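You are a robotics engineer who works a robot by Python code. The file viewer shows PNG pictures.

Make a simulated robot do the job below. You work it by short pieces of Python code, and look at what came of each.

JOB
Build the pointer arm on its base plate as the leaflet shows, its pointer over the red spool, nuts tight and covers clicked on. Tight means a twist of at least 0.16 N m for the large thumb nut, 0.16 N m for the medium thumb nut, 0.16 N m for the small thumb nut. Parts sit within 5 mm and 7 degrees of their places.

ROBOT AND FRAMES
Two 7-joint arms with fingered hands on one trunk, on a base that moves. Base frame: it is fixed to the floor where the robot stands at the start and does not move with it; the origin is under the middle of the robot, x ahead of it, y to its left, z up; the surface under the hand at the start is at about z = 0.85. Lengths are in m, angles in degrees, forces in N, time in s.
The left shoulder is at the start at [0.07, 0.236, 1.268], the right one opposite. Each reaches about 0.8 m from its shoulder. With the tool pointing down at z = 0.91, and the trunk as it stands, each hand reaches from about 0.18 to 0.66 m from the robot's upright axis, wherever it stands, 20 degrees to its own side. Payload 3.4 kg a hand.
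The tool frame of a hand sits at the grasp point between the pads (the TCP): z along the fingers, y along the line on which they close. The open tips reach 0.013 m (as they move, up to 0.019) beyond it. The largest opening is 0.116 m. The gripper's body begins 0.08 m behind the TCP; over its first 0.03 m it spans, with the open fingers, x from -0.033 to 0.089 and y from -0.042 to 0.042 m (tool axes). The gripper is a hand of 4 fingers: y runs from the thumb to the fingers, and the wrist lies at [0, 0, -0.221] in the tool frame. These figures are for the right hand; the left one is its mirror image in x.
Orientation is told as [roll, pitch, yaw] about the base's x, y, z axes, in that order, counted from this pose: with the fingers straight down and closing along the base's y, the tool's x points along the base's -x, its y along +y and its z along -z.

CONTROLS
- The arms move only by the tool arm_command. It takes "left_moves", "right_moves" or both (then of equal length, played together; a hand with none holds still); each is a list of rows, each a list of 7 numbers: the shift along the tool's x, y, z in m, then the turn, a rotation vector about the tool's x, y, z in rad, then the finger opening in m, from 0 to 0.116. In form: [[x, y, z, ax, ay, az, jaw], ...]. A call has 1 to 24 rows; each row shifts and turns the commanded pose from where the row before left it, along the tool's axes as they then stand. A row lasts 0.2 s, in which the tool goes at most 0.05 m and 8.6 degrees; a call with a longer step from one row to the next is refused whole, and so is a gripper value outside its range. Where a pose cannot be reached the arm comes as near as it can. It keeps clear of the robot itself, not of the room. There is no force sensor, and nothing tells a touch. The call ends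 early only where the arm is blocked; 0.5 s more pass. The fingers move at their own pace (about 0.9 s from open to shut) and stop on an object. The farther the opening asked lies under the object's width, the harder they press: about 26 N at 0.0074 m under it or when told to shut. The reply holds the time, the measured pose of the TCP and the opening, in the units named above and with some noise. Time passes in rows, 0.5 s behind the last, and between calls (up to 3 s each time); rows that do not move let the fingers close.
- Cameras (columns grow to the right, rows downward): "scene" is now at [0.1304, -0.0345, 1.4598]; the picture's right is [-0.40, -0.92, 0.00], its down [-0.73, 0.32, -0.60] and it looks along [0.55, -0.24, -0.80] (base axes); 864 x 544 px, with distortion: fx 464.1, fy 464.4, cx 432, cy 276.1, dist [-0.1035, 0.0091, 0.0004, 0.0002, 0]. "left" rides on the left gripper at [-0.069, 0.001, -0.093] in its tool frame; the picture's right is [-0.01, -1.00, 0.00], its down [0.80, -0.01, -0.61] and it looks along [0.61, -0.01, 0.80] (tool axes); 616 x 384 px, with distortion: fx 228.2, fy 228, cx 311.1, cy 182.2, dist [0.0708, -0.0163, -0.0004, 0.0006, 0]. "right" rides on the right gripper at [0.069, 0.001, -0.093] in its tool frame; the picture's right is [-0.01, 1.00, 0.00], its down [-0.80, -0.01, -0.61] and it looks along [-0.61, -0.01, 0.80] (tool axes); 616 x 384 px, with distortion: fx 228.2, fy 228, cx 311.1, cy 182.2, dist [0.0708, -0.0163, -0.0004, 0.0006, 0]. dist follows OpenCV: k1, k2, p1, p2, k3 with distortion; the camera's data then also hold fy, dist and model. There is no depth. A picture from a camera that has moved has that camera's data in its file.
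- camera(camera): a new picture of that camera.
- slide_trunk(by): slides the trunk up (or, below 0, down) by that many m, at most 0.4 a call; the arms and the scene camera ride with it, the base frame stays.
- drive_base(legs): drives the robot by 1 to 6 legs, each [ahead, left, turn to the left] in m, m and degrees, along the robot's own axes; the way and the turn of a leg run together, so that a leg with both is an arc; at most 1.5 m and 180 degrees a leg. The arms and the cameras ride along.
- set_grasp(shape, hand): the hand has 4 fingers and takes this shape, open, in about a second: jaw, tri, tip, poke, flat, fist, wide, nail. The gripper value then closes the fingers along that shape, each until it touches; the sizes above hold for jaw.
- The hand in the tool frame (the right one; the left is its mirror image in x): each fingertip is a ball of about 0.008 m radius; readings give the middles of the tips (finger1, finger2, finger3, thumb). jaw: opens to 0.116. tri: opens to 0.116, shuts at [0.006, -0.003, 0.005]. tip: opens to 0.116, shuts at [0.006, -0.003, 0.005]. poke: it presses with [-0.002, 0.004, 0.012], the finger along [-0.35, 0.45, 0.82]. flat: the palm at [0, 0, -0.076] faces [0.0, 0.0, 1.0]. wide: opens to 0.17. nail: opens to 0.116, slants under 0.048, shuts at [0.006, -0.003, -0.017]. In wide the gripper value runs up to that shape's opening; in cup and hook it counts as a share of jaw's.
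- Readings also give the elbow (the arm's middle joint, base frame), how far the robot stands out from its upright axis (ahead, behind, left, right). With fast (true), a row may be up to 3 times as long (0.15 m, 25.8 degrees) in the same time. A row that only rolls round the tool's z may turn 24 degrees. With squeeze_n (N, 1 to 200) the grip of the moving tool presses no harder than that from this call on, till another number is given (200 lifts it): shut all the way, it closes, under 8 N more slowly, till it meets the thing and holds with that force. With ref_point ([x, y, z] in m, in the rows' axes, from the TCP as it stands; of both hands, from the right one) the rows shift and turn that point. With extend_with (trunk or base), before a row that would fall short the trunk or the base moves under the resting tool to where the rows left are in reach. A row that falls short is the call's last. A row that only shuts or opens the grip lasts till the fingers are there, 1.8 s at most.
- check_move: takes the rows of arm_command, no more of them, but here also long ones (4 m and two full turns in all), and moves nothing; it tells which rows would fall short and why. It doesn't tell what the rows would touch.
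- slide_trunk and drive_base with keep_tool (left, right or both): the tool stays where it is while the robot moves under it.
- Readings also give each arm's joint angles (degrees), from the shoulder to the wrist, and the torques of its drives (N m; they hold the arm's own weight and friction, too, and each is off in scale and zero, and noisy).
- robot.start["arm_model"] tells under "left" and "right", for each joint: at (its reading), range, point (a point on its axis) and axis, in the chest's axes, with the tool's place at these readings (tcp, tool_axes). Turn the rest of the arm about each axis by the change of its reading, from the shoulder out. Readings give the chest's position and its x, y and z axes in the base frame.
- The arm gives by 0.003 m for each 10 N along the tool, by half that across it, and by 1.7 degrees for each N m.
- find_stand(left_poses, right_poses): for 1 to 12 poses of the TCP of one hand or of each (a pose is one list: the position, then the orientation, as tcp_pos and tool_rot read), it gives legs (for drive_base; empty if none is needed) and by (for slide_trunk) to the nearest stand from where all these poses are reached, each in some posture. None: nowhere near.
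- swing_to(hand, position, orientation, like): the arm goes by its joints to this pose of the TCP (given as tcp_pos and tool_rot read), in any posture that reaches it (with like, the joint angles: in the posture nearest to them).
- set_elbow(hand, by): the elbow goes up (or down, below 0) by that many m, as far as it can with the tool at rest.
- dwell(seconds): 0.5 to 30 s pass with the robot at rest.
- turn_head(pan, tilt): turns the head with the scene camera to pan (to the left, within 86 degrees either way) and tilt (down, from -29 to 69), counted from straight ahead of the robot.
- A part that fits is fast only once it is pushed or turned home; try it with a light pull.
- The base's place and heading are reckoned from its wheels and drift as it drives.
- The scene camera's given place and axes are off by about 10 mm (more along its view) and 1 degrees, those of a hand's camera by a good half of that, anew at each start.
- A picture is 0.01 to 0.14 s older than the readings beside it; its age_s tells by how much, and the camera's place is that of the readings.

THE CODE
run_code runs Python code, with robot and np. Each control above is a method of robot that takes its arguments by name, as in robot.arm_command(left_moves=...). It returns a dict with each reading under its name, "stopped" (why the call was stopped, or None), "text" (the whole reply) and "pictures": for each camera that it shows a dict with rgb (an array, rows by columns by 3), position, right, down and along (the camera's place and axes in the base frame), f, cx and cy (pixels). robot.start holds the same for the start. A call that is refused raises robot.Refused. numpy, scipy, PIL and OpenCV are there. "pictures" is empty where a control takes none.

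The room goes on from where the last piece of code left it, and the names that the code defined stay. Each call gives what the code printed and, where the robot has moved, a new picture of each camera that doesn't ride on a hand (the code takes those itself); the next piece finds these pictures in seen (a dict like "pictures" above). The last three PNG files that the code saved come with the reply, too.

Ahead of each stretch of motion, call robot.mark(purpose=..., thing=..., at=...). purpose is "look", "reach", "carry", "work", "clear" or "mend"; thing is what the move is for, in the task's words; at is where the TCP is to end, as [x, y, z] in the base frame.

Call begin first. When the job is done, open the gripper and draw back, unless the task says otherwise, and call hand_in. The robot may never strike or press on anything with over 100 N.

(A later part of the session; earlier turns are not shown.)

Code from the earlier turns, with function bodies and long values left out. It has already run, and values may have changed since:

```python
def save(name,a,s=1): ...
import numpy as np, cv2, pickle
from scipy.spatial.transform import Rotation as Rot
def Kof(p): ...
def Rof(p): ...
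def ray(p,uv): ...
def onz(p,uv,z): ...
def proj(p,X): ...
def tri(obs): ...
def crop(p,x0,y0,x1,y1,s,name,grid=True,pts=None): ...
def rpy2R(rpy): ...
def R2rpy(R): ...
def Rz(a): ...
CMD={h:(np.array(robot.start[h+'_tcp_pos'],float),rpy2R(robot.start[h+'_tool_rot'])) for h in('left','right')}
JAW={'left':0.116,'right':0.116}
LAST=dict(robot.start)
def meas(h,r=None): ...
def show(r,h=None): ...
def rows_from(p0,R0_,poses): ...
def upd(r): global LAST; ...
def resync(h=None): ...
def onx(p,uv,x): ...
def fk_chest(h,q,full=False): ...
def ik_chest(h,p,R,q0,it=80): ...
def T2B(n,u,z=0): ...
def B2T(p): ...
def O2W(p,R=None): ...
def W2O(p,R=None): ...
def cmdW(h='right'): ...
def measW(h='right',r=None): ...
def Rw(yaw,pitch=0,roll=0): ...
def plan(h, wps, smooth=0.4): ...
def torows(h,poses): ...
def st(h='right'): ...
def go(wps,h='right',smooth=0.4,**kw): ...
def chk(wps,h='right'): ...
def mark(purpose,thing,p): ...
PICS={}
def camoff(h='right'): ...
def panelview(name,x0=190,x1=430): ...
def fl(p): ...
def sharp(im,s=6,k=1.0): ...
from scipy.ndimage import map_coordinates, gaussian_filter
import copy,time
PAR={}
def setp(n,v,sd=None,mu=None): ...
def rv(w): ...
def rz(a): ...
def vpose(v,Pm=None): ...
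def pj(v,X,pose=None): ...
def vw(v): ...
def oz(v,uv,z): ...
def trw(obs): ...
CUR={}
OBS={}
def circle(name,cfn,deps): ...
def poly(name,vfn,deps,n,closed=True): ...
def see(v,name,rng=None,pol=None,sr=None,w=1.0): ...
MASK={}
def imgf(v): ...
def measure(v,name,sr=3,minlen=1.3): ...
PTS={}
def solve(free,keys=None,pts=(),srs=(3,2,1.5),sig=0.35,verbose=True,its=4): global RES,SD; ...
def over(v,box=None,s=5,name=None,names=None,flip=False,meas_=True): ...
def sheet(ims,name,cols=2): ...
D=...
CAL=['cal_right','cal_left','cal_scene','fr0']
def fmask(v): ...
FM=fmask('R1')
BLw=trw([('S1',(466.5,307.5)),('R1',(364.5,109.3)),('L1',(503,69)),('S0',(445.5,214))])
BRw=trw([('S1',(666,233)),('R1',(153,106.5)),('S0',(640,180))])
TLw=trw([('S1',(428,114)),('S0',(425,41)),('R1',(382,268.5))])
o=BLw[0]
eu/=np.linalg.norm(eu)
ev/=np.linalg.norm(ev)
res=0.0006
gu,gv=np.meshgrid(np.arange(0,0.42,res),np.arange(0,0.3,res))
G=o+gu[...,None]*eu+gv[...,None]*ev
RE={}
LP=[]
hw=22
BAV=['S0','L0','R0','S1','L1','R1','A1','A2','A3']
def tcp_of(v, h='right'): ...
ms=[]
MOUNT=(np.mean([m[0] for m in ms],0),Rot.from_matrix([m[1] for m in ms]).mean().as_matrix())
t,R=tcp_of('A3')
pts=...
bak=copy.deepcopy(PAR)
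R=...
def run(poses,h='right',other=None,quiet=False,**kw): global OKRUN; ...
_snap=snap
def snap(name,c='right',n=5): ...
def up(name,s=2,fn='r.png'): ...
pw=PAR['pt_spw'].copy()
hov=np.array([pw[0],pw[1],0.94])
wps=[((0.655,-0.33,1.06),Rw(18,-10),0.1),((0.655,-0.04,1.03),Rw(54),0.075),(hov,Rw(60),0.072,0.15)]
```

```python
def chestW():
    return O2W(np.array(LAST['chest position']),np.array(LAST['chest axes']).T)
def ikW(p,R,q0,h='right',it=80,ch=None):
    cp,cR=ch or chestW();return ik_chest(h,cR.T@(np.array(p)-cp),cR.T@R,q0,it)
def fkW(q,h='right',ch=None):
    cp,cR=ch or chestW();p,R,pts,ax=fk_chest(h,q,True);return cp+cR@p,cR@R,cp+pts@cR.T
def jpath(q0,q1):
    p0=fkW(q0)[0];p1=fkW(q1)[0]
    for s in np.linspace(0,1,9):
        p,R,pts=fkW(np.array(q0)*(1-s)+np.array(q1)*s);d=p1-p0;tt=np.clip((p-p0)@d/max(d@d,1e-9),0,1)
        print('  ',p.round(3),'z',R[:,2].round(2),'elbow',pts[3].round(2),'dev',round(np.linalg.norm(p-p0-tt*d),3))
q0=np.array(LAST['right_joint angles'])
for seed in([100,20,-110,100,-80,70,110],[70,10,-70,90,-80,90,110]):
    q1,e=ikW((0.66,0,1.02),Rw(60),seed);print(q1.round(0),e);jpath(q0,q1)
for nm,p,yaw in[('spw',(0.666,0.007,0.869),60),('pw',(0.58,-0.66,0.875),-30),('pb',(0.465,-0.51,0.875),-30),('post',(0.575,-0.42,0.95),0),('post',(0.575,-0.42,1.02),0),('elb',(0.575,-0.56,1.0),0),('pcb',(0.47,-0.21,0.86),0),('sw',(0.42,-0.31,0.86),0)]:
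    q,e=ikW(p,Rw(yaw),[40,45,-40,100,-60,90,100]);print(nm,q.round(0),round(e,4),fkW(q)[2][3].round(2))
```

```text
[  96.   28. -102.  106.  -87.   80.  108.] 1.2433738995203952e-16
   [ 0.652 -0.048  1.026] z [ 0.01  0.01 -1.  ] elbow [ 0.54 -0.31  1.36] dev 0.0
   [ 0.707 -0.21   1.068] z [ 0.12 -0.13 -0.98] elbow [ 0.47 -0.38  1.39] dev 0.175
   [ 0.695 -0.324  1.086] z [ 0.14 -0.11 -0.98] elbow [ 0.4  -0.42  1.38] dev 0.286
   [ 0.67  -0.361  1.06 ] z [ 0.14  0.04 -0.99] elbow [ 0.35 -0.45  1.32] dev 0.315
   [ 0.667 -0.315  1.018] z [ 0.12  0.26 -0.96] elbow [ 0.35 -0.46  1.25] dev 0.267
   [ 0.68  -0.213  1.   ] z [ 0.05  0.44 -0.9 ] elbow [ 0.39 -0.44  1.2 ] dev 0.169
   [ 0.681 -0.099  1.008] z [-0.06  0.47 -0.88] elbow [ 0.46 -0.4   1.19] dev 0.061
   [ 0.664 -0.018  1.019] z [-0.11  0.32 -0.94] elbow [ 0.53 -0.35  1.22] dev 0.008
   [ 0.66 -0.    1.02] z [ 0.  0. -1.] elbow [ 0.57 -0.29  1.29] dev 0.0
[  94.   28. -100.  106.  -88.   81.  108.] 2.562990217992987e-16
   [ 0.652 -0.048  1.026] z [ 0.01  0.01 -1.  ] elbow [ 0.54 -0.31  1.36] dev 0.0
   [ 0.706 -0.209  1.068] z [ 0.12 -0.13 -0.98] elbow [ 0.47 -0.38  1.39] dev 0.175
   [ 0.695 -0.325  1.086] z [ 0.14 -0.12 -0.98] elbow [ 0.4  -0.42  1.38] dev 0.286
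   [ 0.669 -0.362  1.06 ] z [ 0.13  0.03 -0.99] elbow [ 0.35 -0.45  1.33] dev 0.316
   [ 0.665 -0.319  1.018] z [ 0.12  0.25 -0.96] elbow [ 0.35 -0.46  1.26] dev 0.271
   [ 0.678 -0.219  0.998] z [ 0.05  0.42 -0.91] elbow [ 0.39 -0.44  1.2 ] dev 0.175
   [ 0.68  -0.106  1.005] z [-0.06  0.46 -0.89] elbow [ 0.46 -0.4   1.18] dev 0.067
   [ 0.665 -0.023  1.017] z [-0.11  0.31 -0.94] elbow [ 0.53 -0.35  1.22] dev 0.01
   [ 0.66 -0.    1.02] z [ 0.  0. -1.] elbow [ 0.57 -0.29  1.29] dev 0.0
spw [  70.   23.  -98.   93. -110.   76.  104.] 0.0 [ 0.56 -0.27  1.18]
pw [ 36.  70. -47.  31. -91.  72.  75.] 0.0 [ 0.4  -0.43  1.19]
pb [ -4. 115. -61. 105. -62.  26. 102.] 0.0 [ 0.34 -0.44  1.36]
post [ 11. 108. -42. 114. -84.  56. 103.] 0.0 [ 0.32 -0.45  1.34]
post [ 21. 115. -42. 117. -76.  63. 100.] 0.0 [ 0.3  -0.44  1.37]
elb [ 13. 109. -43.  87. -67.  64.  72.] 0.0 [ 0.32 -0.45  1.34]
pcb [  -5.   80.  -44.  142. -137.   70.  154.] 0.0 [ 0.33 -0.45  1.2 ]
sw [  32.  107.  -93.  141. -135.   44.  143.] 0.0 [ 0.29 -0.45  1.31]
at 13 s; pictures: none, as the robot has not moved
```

```python
for p in[(0.62,-0.17,1.05),(0.60,-0.22,1.05),(0.62,-0.28,1.05)]:
  for seed in([60,40,-80,120,-90,70,110],):
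    q1,e=ikW(p,Rw(55),seed,it=15);print(p,q1.round(0),e);jpath(q0,q1)
```

```text
(0.62, -0.17, 1.05) [ 77.  66. -76. 128. -93.  95.  97.] 1.9934651613283772e-16
   [ 0.652 -0.048  1.026] z [ 0.01  0.01 -1.  ] elbow [ 0.54 -0.31  1.36] dev 0.0
   [ 0.69  -0.181  1.062] z [ 0.1  -0.18 -0.98] elbow [ 0.49 -0.36  1.4 ] dev 0.072
   [ 0.683 -0.287  1.094] z [ 0.11 -0.26 -0.96] elbow [ 0.42 -0.4   1.41] dev 0.139
   [ 0.652 -0.348  1.099] z [ 0.08 -0.24 -0.97] elbow [ 0.37 -0.43  1.39] dev 0.187
   [ 0.625 -0.361  1.08 ] z [ 0.05 -0.14 -0.99] elbow [ 0.34 -0.45  1.35] dev 0.193
   [ 0.615 -0.331  1.055] z [ 0.03 -0.01 -1.  ] elbow [ 0.33 -0.46  1.3 ] dev 0.161
   [ 0.616 -0.276  1.041] z [ 0.01  0.08 -1.  ] elbow [ 0.36 -0.46  1.26] dev 0.107
   [ 0.62  -0.216  1.041] z [-0.01  0.09 -1.  ] elbow [ 0.4  -0.44  1.24] dev 0.047
   [ 0.62 -0.17  1.05] z [ 0.  0. -1.] elbow [ 0.45 -0.42  1.25] dev 0.0
(0.6, -0.22, 1.05) [ 75.  78. -74. 132. -91.  93.  89.] 2.401202439024374e-16
   [ 0.652 -0.048  1.026] z [ 0.01  0.01 -1.  ] elbow [ 0.54 -0.31  1.36] dev 0.0
   [ 0.687 -0.174  1.06 ] z [ 0.1  -0.19 -0.98] elbow [ 0.49 -0.35  1.4 ] dev 0.072
   [ 0.681 -0.276  1.094] z [ 0.11 -0.29 -0.95] elbow [ 0.43 -0.39  1.42] dev 0.108
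   [ 0.651 -0.343  1.106] z [ 0.08 -0.29 -0.95] elbow [ 0.38 -0.42  1.41] dev 0.144
   [ 0.62  -0.367  1.095] z [ 0.05 -0.22 -0.97] elbow [ 0.34 -0.44  1.37] dev 0.155
   [ 0.602 -0.354  1.073] z [ 0.03 -0.11 -0.99] elbow [ 0.32 -0.45  1.33] dev 0.135
   [ 0.598 -0.314  1.054] z [ 0.02 -0.01 -1.  ] elbow [ 0.33 -0.46  1.29] dev 0.094
   [ 0.599 -0.264  1.047] z [ 0.    0.03 -1.  ] elbow [ 0.36 -0.46  1.26] dev 0.044
   [ 0.6  -0.22  1.05] z [ 0.  0. -1.] elbow [ 0.4  -0.45  1.26] dev 0.0
(0.62, -0.28, 1.05) [ 73.  84. -72. 125. -91.  92.  75.] 3.1751578931095894e-16
   [ 0.652 -0.048  1.026] z [ 0.01  0.01 -1.  ] elbow [ 0.54 -0.31  1.36] dev 0.0
   [ 0.692 -0.172  1.061] z [ 0.11 -0.19 -0.98] elbow [ 0.49 -0.35  1.4 ] dev 0.061
   [ 0.691 -0.278  1.099] z [ 0.13 -0.3  -0.94] elbow [ 0.44 -0.38  1.42] dev 0.087
   [ 0.665 -0.354  1.118] z [ 0.1  -0.32 -0.94] elbow [ 0.38 -0.41  1.41] dev 0.11
   [ 0.633 -0.391  1.112] z [ 0.07 -0.27 -0.96] elbow [ 0.34 -0.43  1.39] dev 0.128
   [ 0.612 -0.392  1.09 ] z [ 0.05 -0.17 -0.98] elbow [ 0.31 -0.45  1.35] dev 0.119
   [ 0.606 -0.365  1.066] z [ 0.03 -0.06 -1.  ] elbow [ 0.31 -0.46  1.31] dev 0.088
   [ 0.612 -0.323  1.052] z [ 0.01  0.   -1.  ] elbow [ 0.34 -0.46  1.28] dev 0.044
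   [ 0.62 -0.28  1.05] z [ 0.  0. -1.] elbow [ 0.37 -0.45  1.26] dev 0.0
at 13 s; pictures: none, as the robot has not moved
```

```python
def chk(wps,h='right',smooth=0.4):
    poses=plan(h,wps,smooth);k=int(np.ceil(len(poses)/23));ps=poses[::-1][::k][::-1]
    c=robot.check_move(**{h+'_moves':torows(h,ps)});t=c['text'].split('\nright fingertips')[0].split('\nleft fingertips')[0]
    ok='every row is in reach' in t
    if not ok:print(len(poses),'rows (x%d):'%k,t)
    return ok
def go(wps,h='right',smooth=0.4,**kw):
    if not chk(wps,h,smooth): raise RuntimeError('not in reach; nothing moved')
    return run(plan(h,wps,smooth),h,**kw)
def swing(p,R,like,h='right'):
    pO,RO=W2O(p,R);r=upd(robot.swing_to(hand=h,position=[float(x) for x in pO],orientation=[float(x) for x in R2rpy(RO)],like=[float(x) for x in like]))
    if r['stopped']:print(r['text']);resync(h)
    else:CMD[h]=(pO,RO)
    st(h);return r
JAW['right']=0.076
p=(0.60,-0.205,1.05);q1,e=ikW(p,Rw(55),[60,40,-80,120,-90,70,110],it=15);print(q1)
mark('mend','white spool (arm posture)',p)
swing(p,Rw(55),q1);snap('m1')
wps=[((0.65,-0.03,1.0),Rw(59),0.072),(hov,Rw(60),0.072,0.15)]
print(chk(wps+[((pw[0],pw[1],0.869),None),((pw[0],pw[1],1.0),None),((0.52,-0.3,1.03),Rw(15)),((0.58,-0.66,0.95),Rw(-30)),((0.58,-0.66,0.875),None)]))
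mark('reach','white spool',(pw[0],pw[1],0.869))
go(wps);snap('w2');up('m1',2,'a.png');up('w2')
```

```text
[ 75.1667  75.4547 -74.2464 132.6338 -91.6981  93.4394  91.6483]
right t=16.5 W [ 0.5989 -0.2048  1.0504] [ 0.1  0.1 55.1] err mm [-1.1  0.2  0.4] deg [-0.02  0.14  0.1 ] op 0.076 q [72.3, 75.2, -70.5, 133.4, -91.5, 94.8, 92.4] tq [7.19, 1.12, 5.58, -0.33, 0.17, 0.15, 0.06] chest z 1.2682
True
right t=19.6 W [0.6671 0.0082 0.9385] [ 0.2 -0.1 59.9] err mm [ 1.3  0.8 -1.5] deg [ 0.19  0.12 -0.1 ] op 0.073 q [68.0, 25.5, -84.6, 101.1, -110.2, 89.4, 104.8] tq [11.57, -0.41, 6.27, 1.76, 0.14, 0.15, 0.06] chest z 1.2673
at 20 s; pictures: scene, a.png, r.png
```

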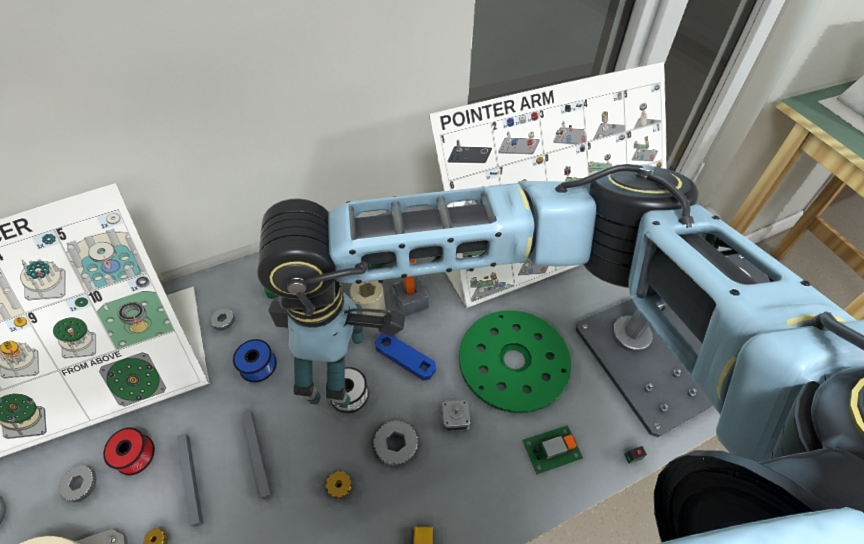

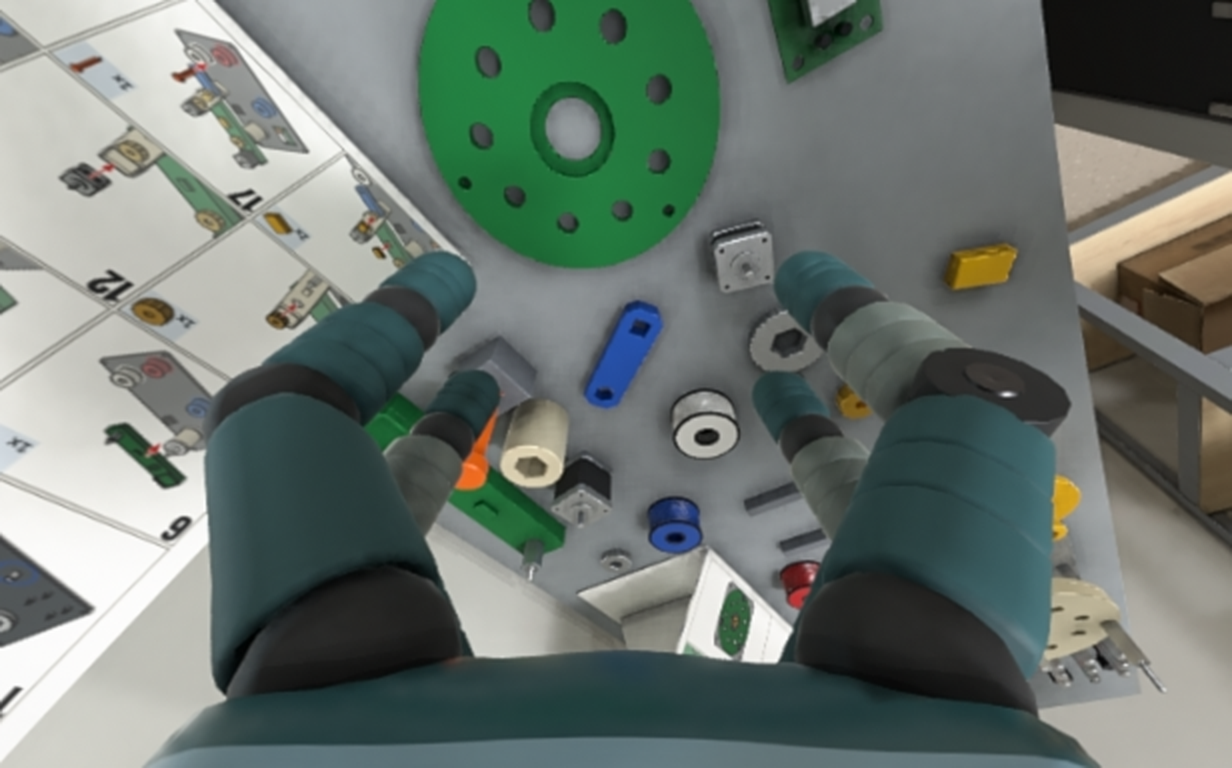

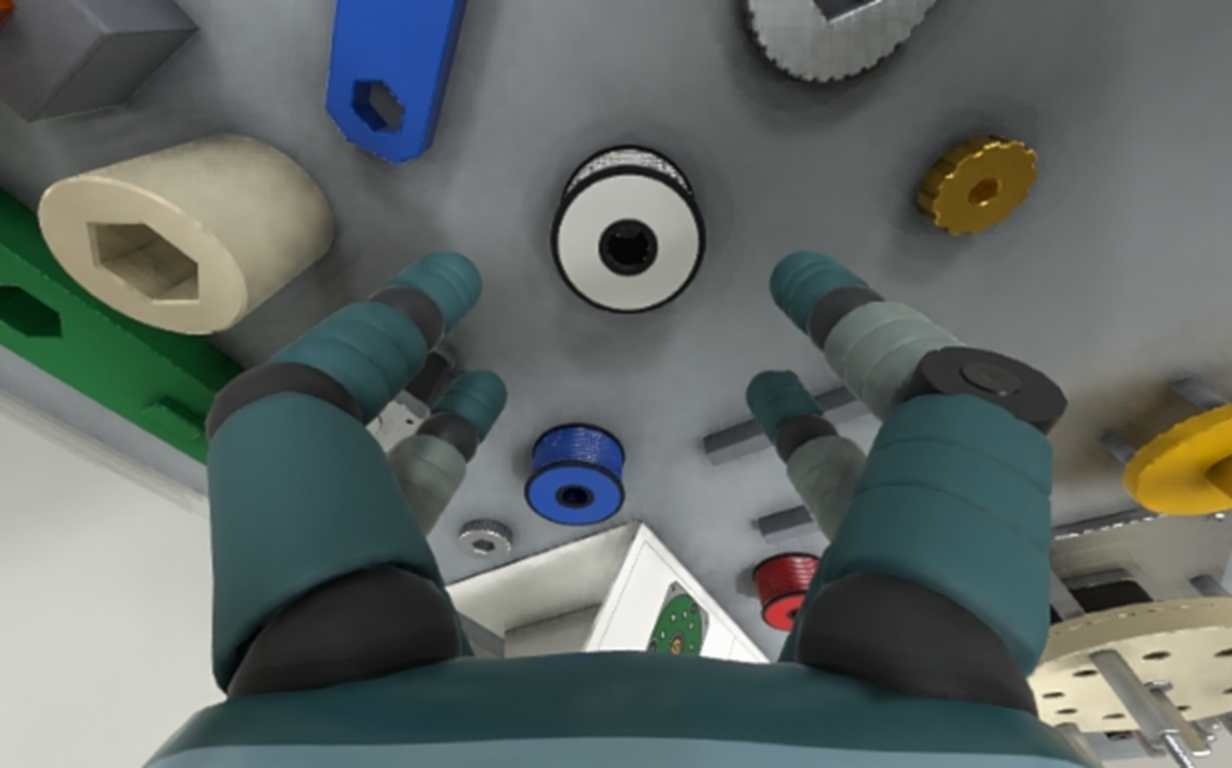

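```python
def automask(v):
    m=np.zeros((384,616),np.uint8);t,R=tcp_of(v);o,C=vpose(v)
    cv2.fillPoly(m,[np.array([[100,205],[135,178],[190,200],[205,275],[240,324],[385,324],[400,280],[440,200],[462,170],[520,172],[538,205],[532,340],[570,384],[55,384],[108,340]])],1)
    for f in PICS[v]['read']['right_fingertips']:
        c=t+R@np.array(f);uv=pj(v,c)[0];z=((c-o)@C)[2];r=int(228*0.0095/z*1.12+2)
        near=f[0]>0.0;left=f[1]<(np.mean([g[1] for g in PICS[v]['read']['right_fingertips']]))
        b,rb=(((152,205),36) if left else ((475,197),38)) if near else (((210,240),22) if left else ((418,240),25))
        for s in np.linspace(0,1,15):cv2.circle(m,tuple(int(x) for x in uv*(1-s)+np.array(b)*s),int(r*(1-s)+rb*s),1,-1)
    MASK[v]=m>0
_snap2=snap
def snap(name,c='right',n=5):
    p=_snap2(name,c,n)
    if c=='right':automask(name)
    return p
for v in['w1','m1','w2']:automask(v)
def addp(n,**k):
    for v,q in k.items():PTS[n][v]=np.array([*q,0.7])
h2=lambda x,y:(x/2-.25,y/2-.25)
addp('spw',w1=h2(672,271),m1=h2(706,436),w2=h2(628,246));addp('spb',w1=h2(646,445),m1=h2(675,537),w2=h2(574,495))
addp('lh',w1=h2(523,210),m1=h2(604,393),w2=h2(377,105));addp('ls',w1=h2(555,70),m1=h2(639,327));addp('nutM',w1=h2(899,211),w2=h2(985,192));addp('pulL',w1=h2(790,96),m1=h2(788,343))
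addp('hA',m1=h2(464,182));addp('hC',m1=h2(668,210))
BAV+=['w1','m1','w2']
solve(CAL+['pt_'+n for n in PTS]+['v_'+v for v in BAV],keys=[],pts=list(PTS),srs=(0,0))
def hexv(x,y,z,af,a): 
    t=np.radians(a+60*np.arange(6));return np.c_[x+af/1.73205*np.cos(t),y+af/1.73205*np.sin(t),np.full(6,z)]  # a = direction of a corner
def rectv(x,y,z,l,w,a):
    return np.c_[np.array([[l/2,-w/2],[l/2,w/2],[-l/2,w/2],[-l/2,-w/2]])@rz(a)[:2,:2].T+[x,y],np.full(4,z)]
# spools
print([np.linalg.norm((oz('w2',h2(*q),PAR['pt_spw'][2])-PAR['pt_spw'])[:2]) for q in[(551,243),(558,243),(599,246),(607,246)]],PAR['pt_spw'])
print(oz('w2',[h2(*q) for q in[(88,222),(143,222),(199,262),(199,300),(145,300),(92,263)]],0.905))
print(oz('w1',[h2(*q) for q in[(800,63),(819,82),(811,116),(779,131),(762,110),(768,77)]],PAR['pt_pulL'][2]))
print(trw([('w2',h2(144,261)),('m1',h2(531,466)),('L1',(447.5,31.5)),('S1',(365.5,290))]))
for n in['spb','spr','lh','ls','nutM','nutS','pulL','hA','hB','hC','bp','rp','wp','sBL','sBR','sFL']:print(n,PAR['pt_'+n])
crop(PICS['w2'],260,55,370,170,8,'a.png')
```

```text
med|r| {'A1': 0.03, 'A2': 0.02, 'A3': 0.01, 'L0': 0.14, 'L1': 0.09, 'R0': 0.17, 'R1': 0.05, 'S0': 0.1, 'S1': 0.06, 'm1': 0.16, 'w1': 0.16, 'w2': 0.16}
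cal_right [-0.0029  0.0005 -0.0039  0.0008 -0.0007 -0.0083] sd [0.0011 0.0015 0.0013 0.0022 0.0015 0.0019]
cal_left [-0.0016 -0.004   0.0037  0.0063 -0.0021  0.0007] sd [0.0019 0.0025 0.0021 0.005  0.0029 0.0028]
cal_scene [ 0.0052 -0.0062 -0.0067  0.0099  0.0179  0.0117] sd [0.0014 0.0023 0.0017 0.0027 0.0021 0.0022]
fr0 [ 0.0016 -0.0009  8.9403] sd [0.0008 0.0011 0.0824]
[np.float64(0.027656950239026444), np.float64(0.0251532934482029), np.float64(0.010457547794184683), np.float64(0.007573725950413745)] [0.6655 0.0042 0.8774]
[[ 0.7862 -0.0853  0.905 ]
 [ 0.7735 -0.0782  0.905 ]
 [ 0.7723 -0.064   0.905 ]
 [ 0.7848 -0.0565  0.905 ]
 [ 0.7986 -0.0643  0.905 ]
 [ 0.7986 -0.0784  0.905 ]]
[[ 0.5639 -0.0394  0.8572]
 [ 0.5598 -0.0267  0.8572]
 [ 0.5683 -0.0154  0.8572]
 [ 0.5835 -0.019   0.8572]
 [ 0.5862 -0.0329  0.8572]
 [ 0.5779 -0.0436  0.8572]]
(array([ 0.7876, -0.0719,  0.9031]), [array([0.1, 0. ]), array([-0.5, -0. ]), array([-0. ,  0.4]), array([-0.3,  0.2])])
spb [0.7633 0.1152 0.8772]
spr [0.6962 0.3047 0.8782]
lh [ 0.7163 -0.0719  0.861 ]
ls [ 0.6564 -0.1081  0.8609]
nutM [0.5499 0.0568 0.8629]
nutS [0.5723 0.2867 0.8617]
pulL [ 0.5729 -0.0299  0.8572]
hA [ 0.6867 -0.2525  0.8579]
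hB [ 0.5676 -0.2907  0.8576]
hC [ 0.5943 -0.1685  0.8573]
bp [ 0.4658 -0.516   0.8712]
rp [ 0.4774 -0.6889  0.8689]
wp [ 0.5812 -0.6658  0.8728]
sBL [ 0.6171 -0.3638  0.8583]
sBR [ 0.6144 -0.7199  0.8591]
sFL [ 0.4395 -0.3634  0.8568]
at 20 s; pictures: a.png
```

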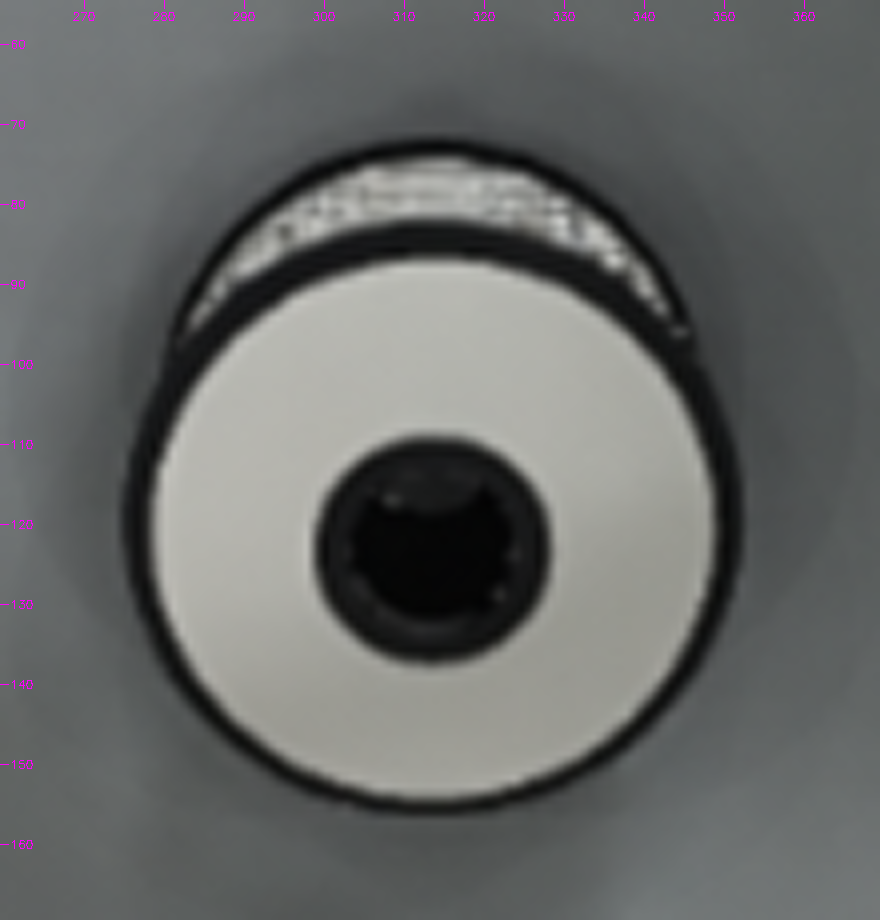

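```python
SH={}
def oxf(Pm,name,L):
    o=Pm['o_'+name];R=rz(o[3])
    if len(o)>4:R=rv(np.radians([o[4],o[5],0]))@R
    return L@R.T+o[:3]
def inst(name,typ,pose,sd=(.01,.01,.005,10)):
    setp('o_'+name,pose,sd);TYP[name]=typ
    for cn,c in SH[typ].items():addcur(name,cn,c)
def addcur(name,cn,c):
    dk='d_'+TYP[name]
    if c['k']=='c':
        def f(Pm,t,c=c):
            x,y,z,r=c['f'](Pm[dk]);a=2*np.pi*t;return oxf(Pm,name,np.c_[x+r*np.cos(a),y+r*np.sin(a),np.full(len(t),z)])
        CUR[name+'.'+cn]=(f,['o_'+name,dk],None)
    else:
        n=len(c['f'](PAR[dk]))-(1 if c['k']=='l' else 0)
        poly(name+'.'+cn,lambda Pm,c=c:oxf(Pm,name,np.array(c['f'](Pm[dk]),float)),['o_'+name,dk],n)
TYP={}
def shape(typ,dims,sd,**cs): setp('d_'+typ,dims,sd);SH[typ]=cs
C_=lambda f,pol=None,**k:dict(k='c',f=f,pol=pol,**k)
P_=lambda f,pol=None,**k:dict(k='p',f=f,pol=pol,**k)
L_=lambda f,pol=None,**k:dict(k='l',f=f,pol=pol,**k)
def facing(v,name,cn,side,marg=10):
    # ranges of a curve whose outward normal faces toward ('near') or away from ('far') the camera
    f,_,n=CUR[name+'.'+cn];o=vpose(v)[0]
    if n is None:
        c=f(PAR,np.array([0,.5])).mean(0);a=np.degrees(np.arctan2(o[1]-c[1],o[0]-c[0]))-PAR['o_'+name][3]+(180 if side=='far' else 0)
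        r=np.linalg.norm(f(PAR,np.array([0.]))[0]-c);d=np.linalg.norm((o-c)[:2]);h=np.degrees(np.arccos(min(1,r/d)))
        h=(180-h if side=='far' else h)-marg
        return [(a-h,a+h)] if h>5 else []
    out=[]
    for i in range(n):
        a,b=f(PAR,np.array([(i+.01)/n,(i+.99)/n]));e=b-a;nn=np.array([e[1],-e[0],0]);nn/=np.linalg.norm(nn)+1e-12;s=nn@(o-a)/np.linalg.norm(o-a)
        if (s<0.01 if side=='far' else s>0.05):out.append((i,i+1))
    return out
def seeo(views,name,only=None,w=1.0):
    ks=[]
    for v in ([views] if isinstance(views,str) else views):
        for cn,c in SH[TYP[name]].items():
            if only and cn not in only:continue
            if not only and c.get('opt'):continue
            rng=facing(v,name,cn,c['side']) if 'side' in c else c.get('rng')
            see(v,name+'.'+cn,rng,c['pol'],c.get('sr'),w*c.get('w',1));ks.append((v,name+'.'+cn))
    return ks
def keysof(views=None,names=None):
    return [k for k in OBS if (views is None or k[0] in views) and (names is None or k[1].split('.')[0] in names)]
def ovo(v,name,s=6,fn=None,pad=10):
    ns=[name+'.'+c for c in SH[TYP[name]]];t=np.linspace(0,1,41)[:-1];A=np.concatenate([pj(v,CUR[n][0](PAR,t)) for n in ns]);A=A[A[:,0]>-500]
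    return over(v,[*(A.min(0)-pad),*(A.max(0)+pad)],s,fn,ns)
shape('spool',[.025,.0105,.0275,.027],[.001]*3+[.002],lab=C_(lambda d:(0,0,0,d[0]),-1),hub=C_(lambda d:(0,0,0,d[1]),1),
      rim=C_(lambda d:(0,0,-.0002,d[2]),1,side='far',opt=1),foot=C_(lambda d:(0,0,-d[3],d[2]),1,side='near',opt=1))
for n in('spw','spb','spr'):inst(n,'spool',[*PAR['pt_'+n],0],(.01,.01,.005,1e-4))
# green disc (belongs to the other kit: a fixed landmark)
c=(PAR['pt_hA']+PAR['pt_hB']+PAR['pt_hC'])/3;a=np.degrees(np.arctan2(*(PAR['pt_hA']-c)[1::-1]))
hs=oz('m1',[h2(*q) for q in[(488,62),(482,136),(514,196),(568,222),(622,209),(659,160),(659,89),(612,25),(541,14)]],c[2])-c
print(np.hypot(hs[:,0],hs[:,1]),(np.degrees(np.arctan2(hs[:,1],hs[:,0]))-a)%40,np.linalg.norm(oz('m1',h2(720,90),c[2])-c),np.linalg.norm(PAR['pt_hA']-c))
a9=np.mean((np.degrees(np.arctan2(hs[:,1],hs[:,0]))-a+20)%40-20)
cs=dict(out=C_(lambda d:(0,0,0,d[0]),[1,0.2,1],side='far'))
for i in range(9):cs['h%d'%i]=C_(lambda d,i=i:(d[1]*np.cos(np.radians(d[3]+40*i)),d[1]*np.sin(np.radians(d[3]+40*i)),0,d[2]),[-1,1.5,-.5],side='near',sr=1.5)
shape('disc',[.081,np.hypot(hs[:,0],hs[:,1]).mean(),.006,a9],[.003,.003,.001,3],**cs);inst('disc','disc',[*c,a])
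# plate rings
shape('ring',[.033,.0295,.006,.012],[.003,.003,.001,.004],out=C_(lambda d:(0,0,0,d[0]),-1),inn=C_(lambda d:(0,0,0,d[1]),1),peg=C_(lambda d:(0,0,d[3],d[2]),-1,opt=1))
for n,k in(('rb','bp'),('rr','rp'),('rw','wp')):inst(n,'ring',[*PAR['pt_'+k][:2],0.858,0],(.01,.01,.005,1e-4))
shape('pulL',[.024,.03],[.002,.002],hex=P_(lambda d:hexv(0,0,0,d[0],0),1),out=C_(lambda d:(0,0,0,d[1]),None,side='far',opt=1))
inst('pulL','pulL',[*PAR['pt_pulL'],47.5])
shape('sleeve',[.025,.0255,.053],[.002,.002,.003],hex=P_(lambda d:hexv(0,0,0,d[0],0),1),out=C_(lambda d:(0,0,0,d[1]),-1,side='far'),foot=C_(lambda d:(0,0,-d[2],d[1]),-1,side='near',opt=1))
inst('sleeve','sleeve',[.7876,-.0719,.9031,30])
sheet([ovo('w2','spw',4),ovo('m1','disc',3),ovo('w1','pulL',5),ovo('w2','sleeve',3),ovo('R1','rw',5),ovo('S1','rb',5)],'a.png',3)
```

```text
[0.0515 0.0511 0.0522 0.0518 0.0518 0.0525 0.0524 0.0522 0.0518] [19.9332 20.505  20.3257 20.4554 20.5866 20.6001 19.5062 20.2279 19.723 ] 0.0834398180210527 0.07215396036932538
at 20 s; pictures: a.png
```

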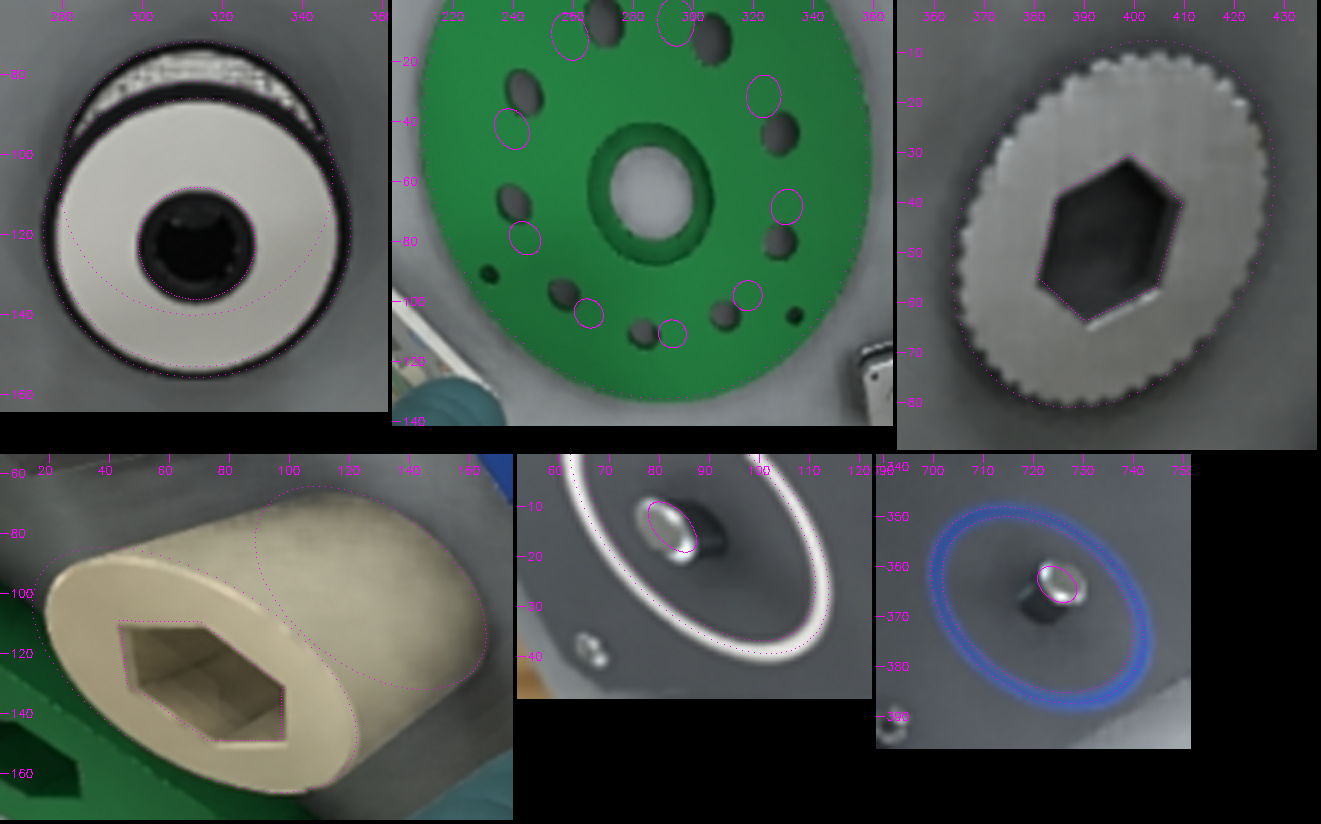

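```python
setp('d_disc',[.083,.0519,.0055,20.2],[.003,.003,.001,3]);setp('d_ring',[.0345,.0305,.0068,.014],[.003,.003,.001,.004]);setp('d_sleeve',[.0245,.024,.053],[.002,.002,.003]);setp('d_pulL',[.024,.029],[.002,.002])
for v in['L0','L1']:MASK[v]=FM[:,::-1]|FM
seeo(['S0','S1','R1','L1','w1','m1','w2'],'spw');seeo(['w2','w1','m1','S0'],'spw',['rim','foot'])
for k in keysof(['S0','S1','R1','L1','m1','w1'],['spw']):
    if k[1].endswith('rim'):del OBS[k]
seeo(['S0','S1','R1','L1','w1','m1','w2'],'spb');seeo(['S0','S1','L1'],'spr')
seeo(['S0','S1','R0','R1','L1','m1','L0'],'disc')
for n,vs in(('rb',['S0','S1','R0']),('rr',['S0','S1','R0']),('rw',['S0','S1','R0','R1'])):
    seeo(vs,n)
    col={'rb':np.array([-.3,0,1]),'rr':np.array([1,-.4,-.4]),'rw':np.array([1,1,1.])}[n]
    for v in vs:OBS[(v,n+'.out')]['pol']=-col;OBS[(v,n+'.inn')]['pol']=col
seeo(['S0','S1','L1','L0','w1','m1'],'pulL');seeo(['S0','S1','L1','R0','m1','w2'],'sleeve')
LFP=[n for n in PTS if n.startswith('lf')]
OBJS=['spw','spb','spr','disc','rb','rr','rw','pulL','sleeve']
def bundle(srs=(1.5,1.2),verbose=True):
    ks=[k for k in OBS if k[1].split('.')[0] in OBJS];vs=sorted(set(k[0] for k in ks)|{'A1','A2','A3'})
    solve(CAL+['o_'+n for n in OBJS]+list({'d_'+TYP[n] for n in OBJS})+['pt_'+n for n in LFP]+['v_'+v for v in vs],keys=ks,pts=LFP,srs=srs,verbose=verbose,its=3)
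t0=time.time();bundle((2,1.5,1.2));print(time.time()-t0)
for v in BAV:print(v,PAR['v_'+v]*1000)
sheet([ovo('w2','spw',4),ovo('m1','disc',3),ovo('w1','pulL',5),ovo('w2','sleeve',3),ovo('R1','rw',5),ovo('S1','rb',5)],'a.png',3)
```

```text
med|r| {'A1': 0.03, 'A2': 0.02, 'A3': 0.01, 'L0': 0.08, 'L1': 0.1, 'R0': 0.15, 'R1': 0.15, 'S0': 0.16, 'S1': 0.11, 'm1': 0.13, 'w1': 0.18, 'w2': 0.23}
cal_right [-0.0025  0.0005 -0.0047  0.0014 -0.0015 -0.008 ] sd [0.0007 0.0009 0.0008 0.0011 0.0012 0.0014]
cal_left [-0.0005 -0.0058  0.0023  0.004  -0.0055  0.0002] sd [0.0011 0.0013 0.0013 0.0024 0.0016 0.0017]
cal_scene [ 0.005  -0.0057 -0.0066  0.0106  0.0183  0.0126] sd [0.0008 0.0011 0.0011 0.0014 0.0014 0.0017]
fr0 [ 0.0015 -0.0004  8.9205] sd [0.0006 0.0007 0.0509]
o_spw [ 0.6653  0.0046  0.8779 -0.    ] sd [0.0007 0.0007 0.0011 0.0001]
o_spb [0.7634 0.1156 0.8774 0.    ] sd [0.0009 0.0008 0.0011 0.0001]
o_spr [0.6965 0.3057 0.8772 0.    ] sd [0.0011 0.0009 0.0012 0.0001]
o_disc [  0.616   -0.2371   0.8568 -12.4562] sd [0.0005 0.0006 0.0012 2.875 ]
o_rb [ 0.4644 -0.5158  0.8582 -0.    ] sd [0.0006 0.0007 0.0013 0.0001]
o_rr [ 0.4749 -0.6862  0.8582 -0.    ] sd [0.0008 0.001  0.0014 0.0001]
o_rw [ 0.5807 -0.6672  0.8581 -0.    ] sd [0.0008 0.0009 0.0013 0.0001]
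o_pulL [ 0.5724 -0.0297  0.857  50.0119] sd [0.0007 0.0006 0.0012 0.9167]
o_sleeve [ 0.7874 -0.0712  0.9034 31.6115] sd [0.0007 0.0008 0.0011 0.7554]
d_ring [0.0348 0.0293 0.0068 0.014 ] sd [0.0001 0.0001 0.001  0.004 ]
d_sleeve [0.0243 0.0251 0.053 ] sd [0.0001 0.0001 0.003 ]
d_disc [ 0.0831  0.0522  0.0063 20.1434] sd [0.0001 0.0001 0.0001 2.8735]
d_spool [0.025  0.0106 0.0278 0.0312] sd [0.0001 0.     0.0001 0.0003]
d_pulL [0.0243 0.029 ] sd [0.0001 0.002 ]
11.315277099609375
S0 [-0.0892 -0.2046  0.047  -0.122   0.2272  0.3894]
L0 [ 0.0571 -0.0807 -0.0087 -0.3396 -0.2026 -0.3404]
R0 [ 0.0411  0.2815  0.3598  0.3975 -0.2911 -0.2131]
S1 [ 0.1201  0.1787 -0.0393  0.0444 -0.262  -0.4652]
L1 [-0.0234  0.0891 -0.0252  0.4192  0.0824  0.2888]
R1 [-0.0415 -0.0065 -0.2523  0.0342  0.2219 -0.0241]
A1 [ 0.1569 -0.2828 -0.5057  0.201   0.4152  0.0249]
A2 [-0.3139 -0.2057  0.564  -0.6969 -0.0001 -0.6871]
A3 [ 0.1204  0.2329 -0.1529 -0.0881 -0.1264  0.6257]
w1 [-0.3351 -0.0918  0.1867  0.1814  0.2809  0.1899]
m1 [ 0.38   -0.4381 -0.6329  0.74   -0.0317 -0.5291]
w2 [-0.0466  0.5282  0.4529 -0.7387 -0.3199  0.4503]
at 20 s; pictures: a.png
```

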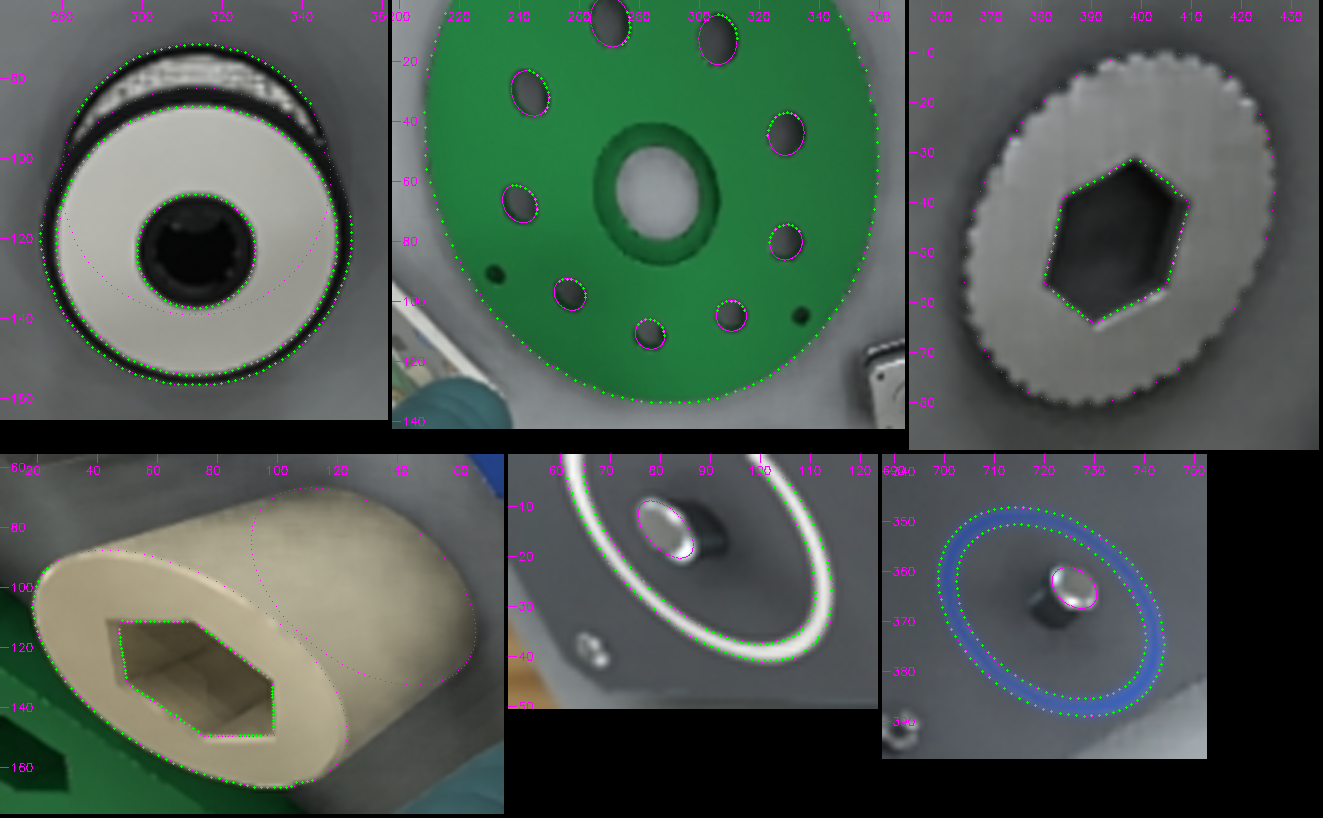

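```python
def rel(v,p,R=None):
    # commanded pose that brings the real TCP (as measured in view v, where the hand stands now) to p,R
    t,Rt=tcp_of(v);pc,Rc=cmdW()
    return np.array(p,float)+(pc-t),(Rc if R is None else (Rc@Rt.T)@R)
def grip(n,j=0.0,h='right',rows=1):
    r=upd(robot.arm_command(**{h+'_moves':[[0,0,0,0,0,0,j]]*rows},squeeze_n=n));JAW[h]=j;st(h);print(' tips',r[h+'_fingertips']);return r
print(tcp_of('w2')[0],cmdW()[0])
o=PAR['o_spw'];p,R=rel('w2',(o[0],o[1],0.869),Rw(60))
go([(p+[0,0,0.03],R,None,0.12),(p,R,None,0.08)]);snap('w3')
mark('carry','white spool',(0.5807,-0.6672,0.877))
grip(12);snap('w4')
sheet([crop(PICS[v],180,90,440,330,3,None) for v in('w3','w4')],'a.png')
```

```text
[0.6673 0.0085 0.9387] [0.6658 0.0073 0.94  ]
right t=21.2 W [0.6623 0.0034 0.8698] [ 0.2  0.  59.9] err mm [-1.6 -0.1 -0.5] deg [ 0.09  0.29 -0.19] op 0.073 q [62.1, 24.8, -89.0, 95.7, -116.3, 81.9, 102.7] tq [10.44, -0.68, 5.59, 1.87, 0.03, 0.02, 0.12] chest z 1.2673
right t=23.3 W [0.6624 0.0034 0.8695] [ 0.2 -0.1 59.9] err mm [-1.5 -0.1 -0.8] deg [ 0.18  0.24 -0.19] op 0.0333 q [62.1, 24.8, -89.0, 95.7, -116.4, 81.9, 102.7] tq [10.97, -0.81, 5.93, 1.93, 0.09, 0.13, 0.12] chest z 1.2673
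 tips [[0.0189, 0.0247, 0.0048], [-0.0187, 0.0255, 0.0054], [-0.0191, -0.0244, 0.004], [0.0185, -0.023, 0.0037]]
at 23 s; pictures: scene, a.png
```

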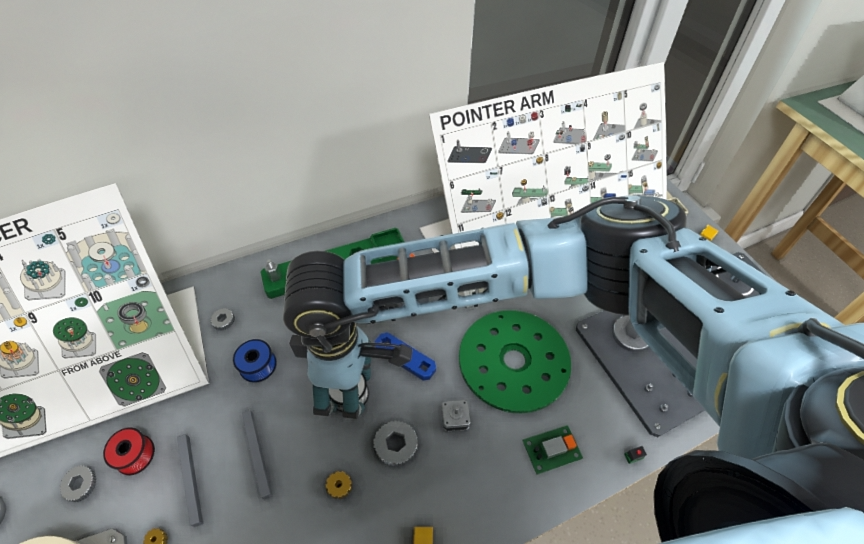

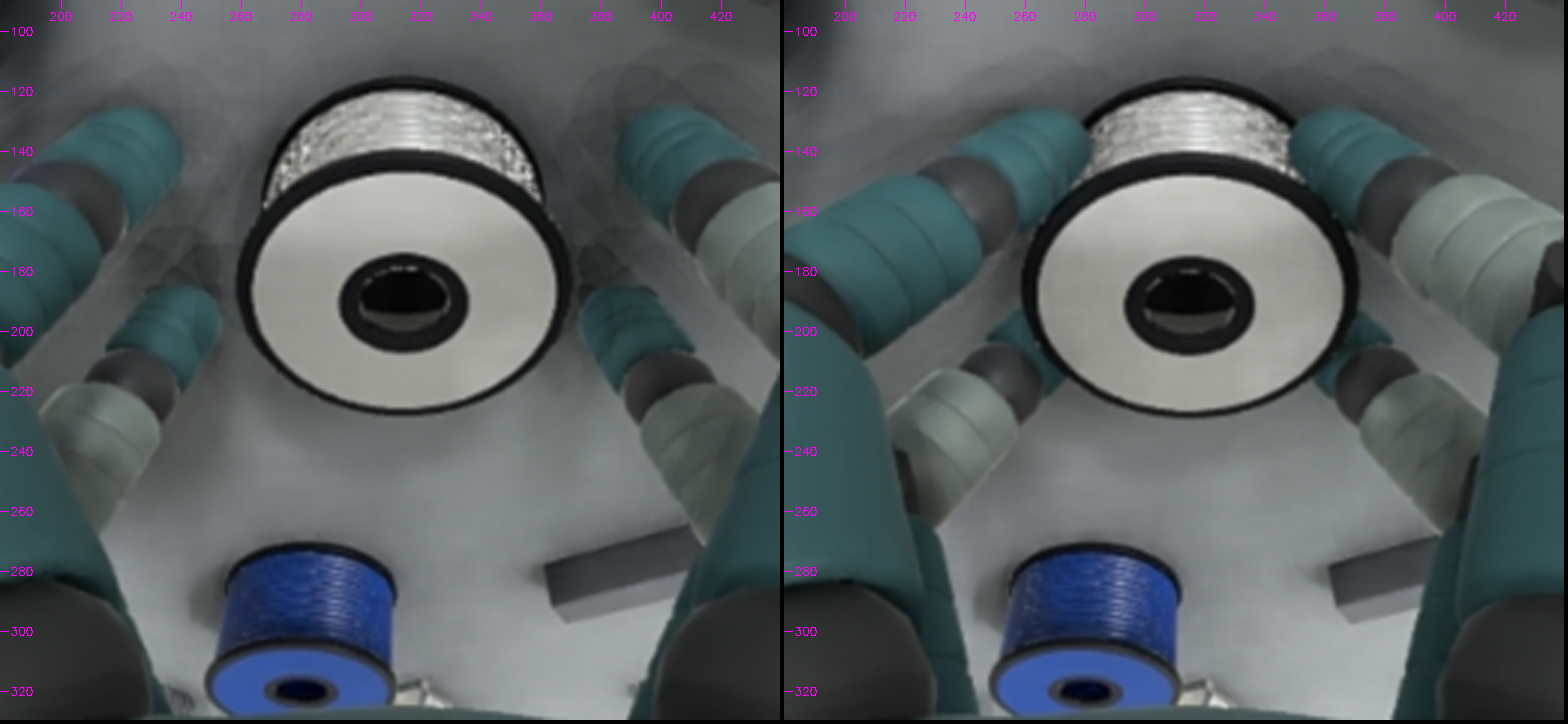

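```python
setp('d_spool',[.025,.0106,.0278,.028],[.001]*3+[.002])
for k in list(OBS):
    if k[1].endswith('foot'):del OBS[k]
seeo('w3','spw');seeo('w3','spb')
solve(['v_w3'],keys=keysof(['w3']),srs=(4,2));bundle((1.5,),verbose=False)
print(PAR['cal_right'],PAR['o_spw'],PAR['v_w3']*1000,tcp_of('w3')[0],cmdW()[0])
HELD={}
def inhand(v,name,typ,guess,sd=(.005,.005,.002,5,2,2),only=None,srs=(4,2,1.2),verbose=True):
    # fit the held part in view v; keep its pose in the tool frame
    g=list(guess)+[0,0]*(len(guess)==4)
    inst(name,typ,g,sd);ks=seeo(v,name,only);solve(['o_'+name],keys=ks,srs=srs,verbose=False)
    t,R=tcp_of(v);o=PAR['o_'+name];Ro=rv(np.radians([o[4],o[5],0]))@rz(o[3]);HELD['p']=R.T@(o[:3]-t);HELD['R']=R.T@Ro
    if verbose:print('in hand',name,'tool xyz mm',(HELD['p']*1000).round(2),'world',o.round(4),'sd',SD['o_'+name].round(4),'res',np.median(np.abs(np.concatenate(list(RES.values())))).round(2))
def held_guess(v):
    t,R=tcp_of(v);Ro=R@HELD['R'];yaw=np.degrees(np.arctan2(Ro[1,0],Ro[0,0]));w=np.degrees(Rot.from_matrix(Ro@rz(-yaw)).as_rotvec())
    return [*(t+R@HELD['p']),yaw,w[0],w[1]]
def tcp_for(p,yaw=None,R=None):
    # TCP pose that puts the held part's origin at p (part level, at this yaw), or with tool rotation R
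    if R is None:R=rz(yaw)@HELD['R'].T
    return np.array(p,float)-R@HELD['p'],R
# the hand has not moved between w3 and w4
def samepose(v,v0):
    o0,C0=vpose(v0);PAR['v_'+v][:]=0;o,C=vpose(v);A=rz(PAR['fr%d'%PICS[v]['fid']][2])
    PAR['v_'+v][:3]=A.T@(o0-o);PAR['v_'+v][3:]=A.T@Rot.from_matrix(C0@C.T).as_rotvec()
samepose('w4','w3');print(PAR['v_w4']*1000)
inhand('w4','H','spool',PAR['o_spw'],sd=(.005,.005,.002,1e-4,2,2))
t=PAR['o_rw'];p,R=tcp_for((t[0],t[1],t[2]+0.028+0.014+0.028),R=Rw(-30))
p0=cmdW()[0]
go([(p0+[0,0,0.04],None,None,0.12),((0.60,-0.10,0.97),Rw(45)),((0.485,-0.36,0.99),Rw(10)),((0.50,-0.55,0.98),Rw(-18)),(p+[0,0,0.025],R),(p,R,None,0.1)]);snap('w5');up('w5')
```

```text
med|r| {'w3': 0.16}
[-0.0024  0.0005 -0.0044  0.0015 -0.002  -0.0076] [ 0.6654  0.0039  0.8787 -0.    ] [-0.0404  0.873  -1.1666 -0.0733  0.4537 -0.5034] [0.6646 0.0029 0.8693] [0.6639 0.0035 0.8703]
[-0.0366  0.9746 -0.8657 -0.4485  1.2551 -0.2576]
in hand H tool xyz mm [ -1.11   0.1  -10.29] world [ 0.6651  0.0039  0.8796 -0.     -0.3387  0.2281] sd [0.0001 0.0002 0.0003 0.0001 0.3249 0.3599] res 0.15
NOTE [('right hand out of reach, approached as far as the arm can', 'row 11 (row 11: joint 4 at its end (1 is at the shoulder); short by 0.022 m and 3.0 degrees)')]
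STOPPED None
right t=26.8 W [ 0.5261 -0.277   0.9846] [ 0.2  0.4 21.6] err mm [0. 0. 0.] deg [0. 0. 0.] op 0.0333 q [59.5, 101.6, -77.1, 143.9, -100.2, 75.5, 112.7] tq [2.95, 3.07, 4.39, 0.61, 0.04, 0.02, 0.12] chest z 1.2686
at 27 s; pictures: scene, r.png
```

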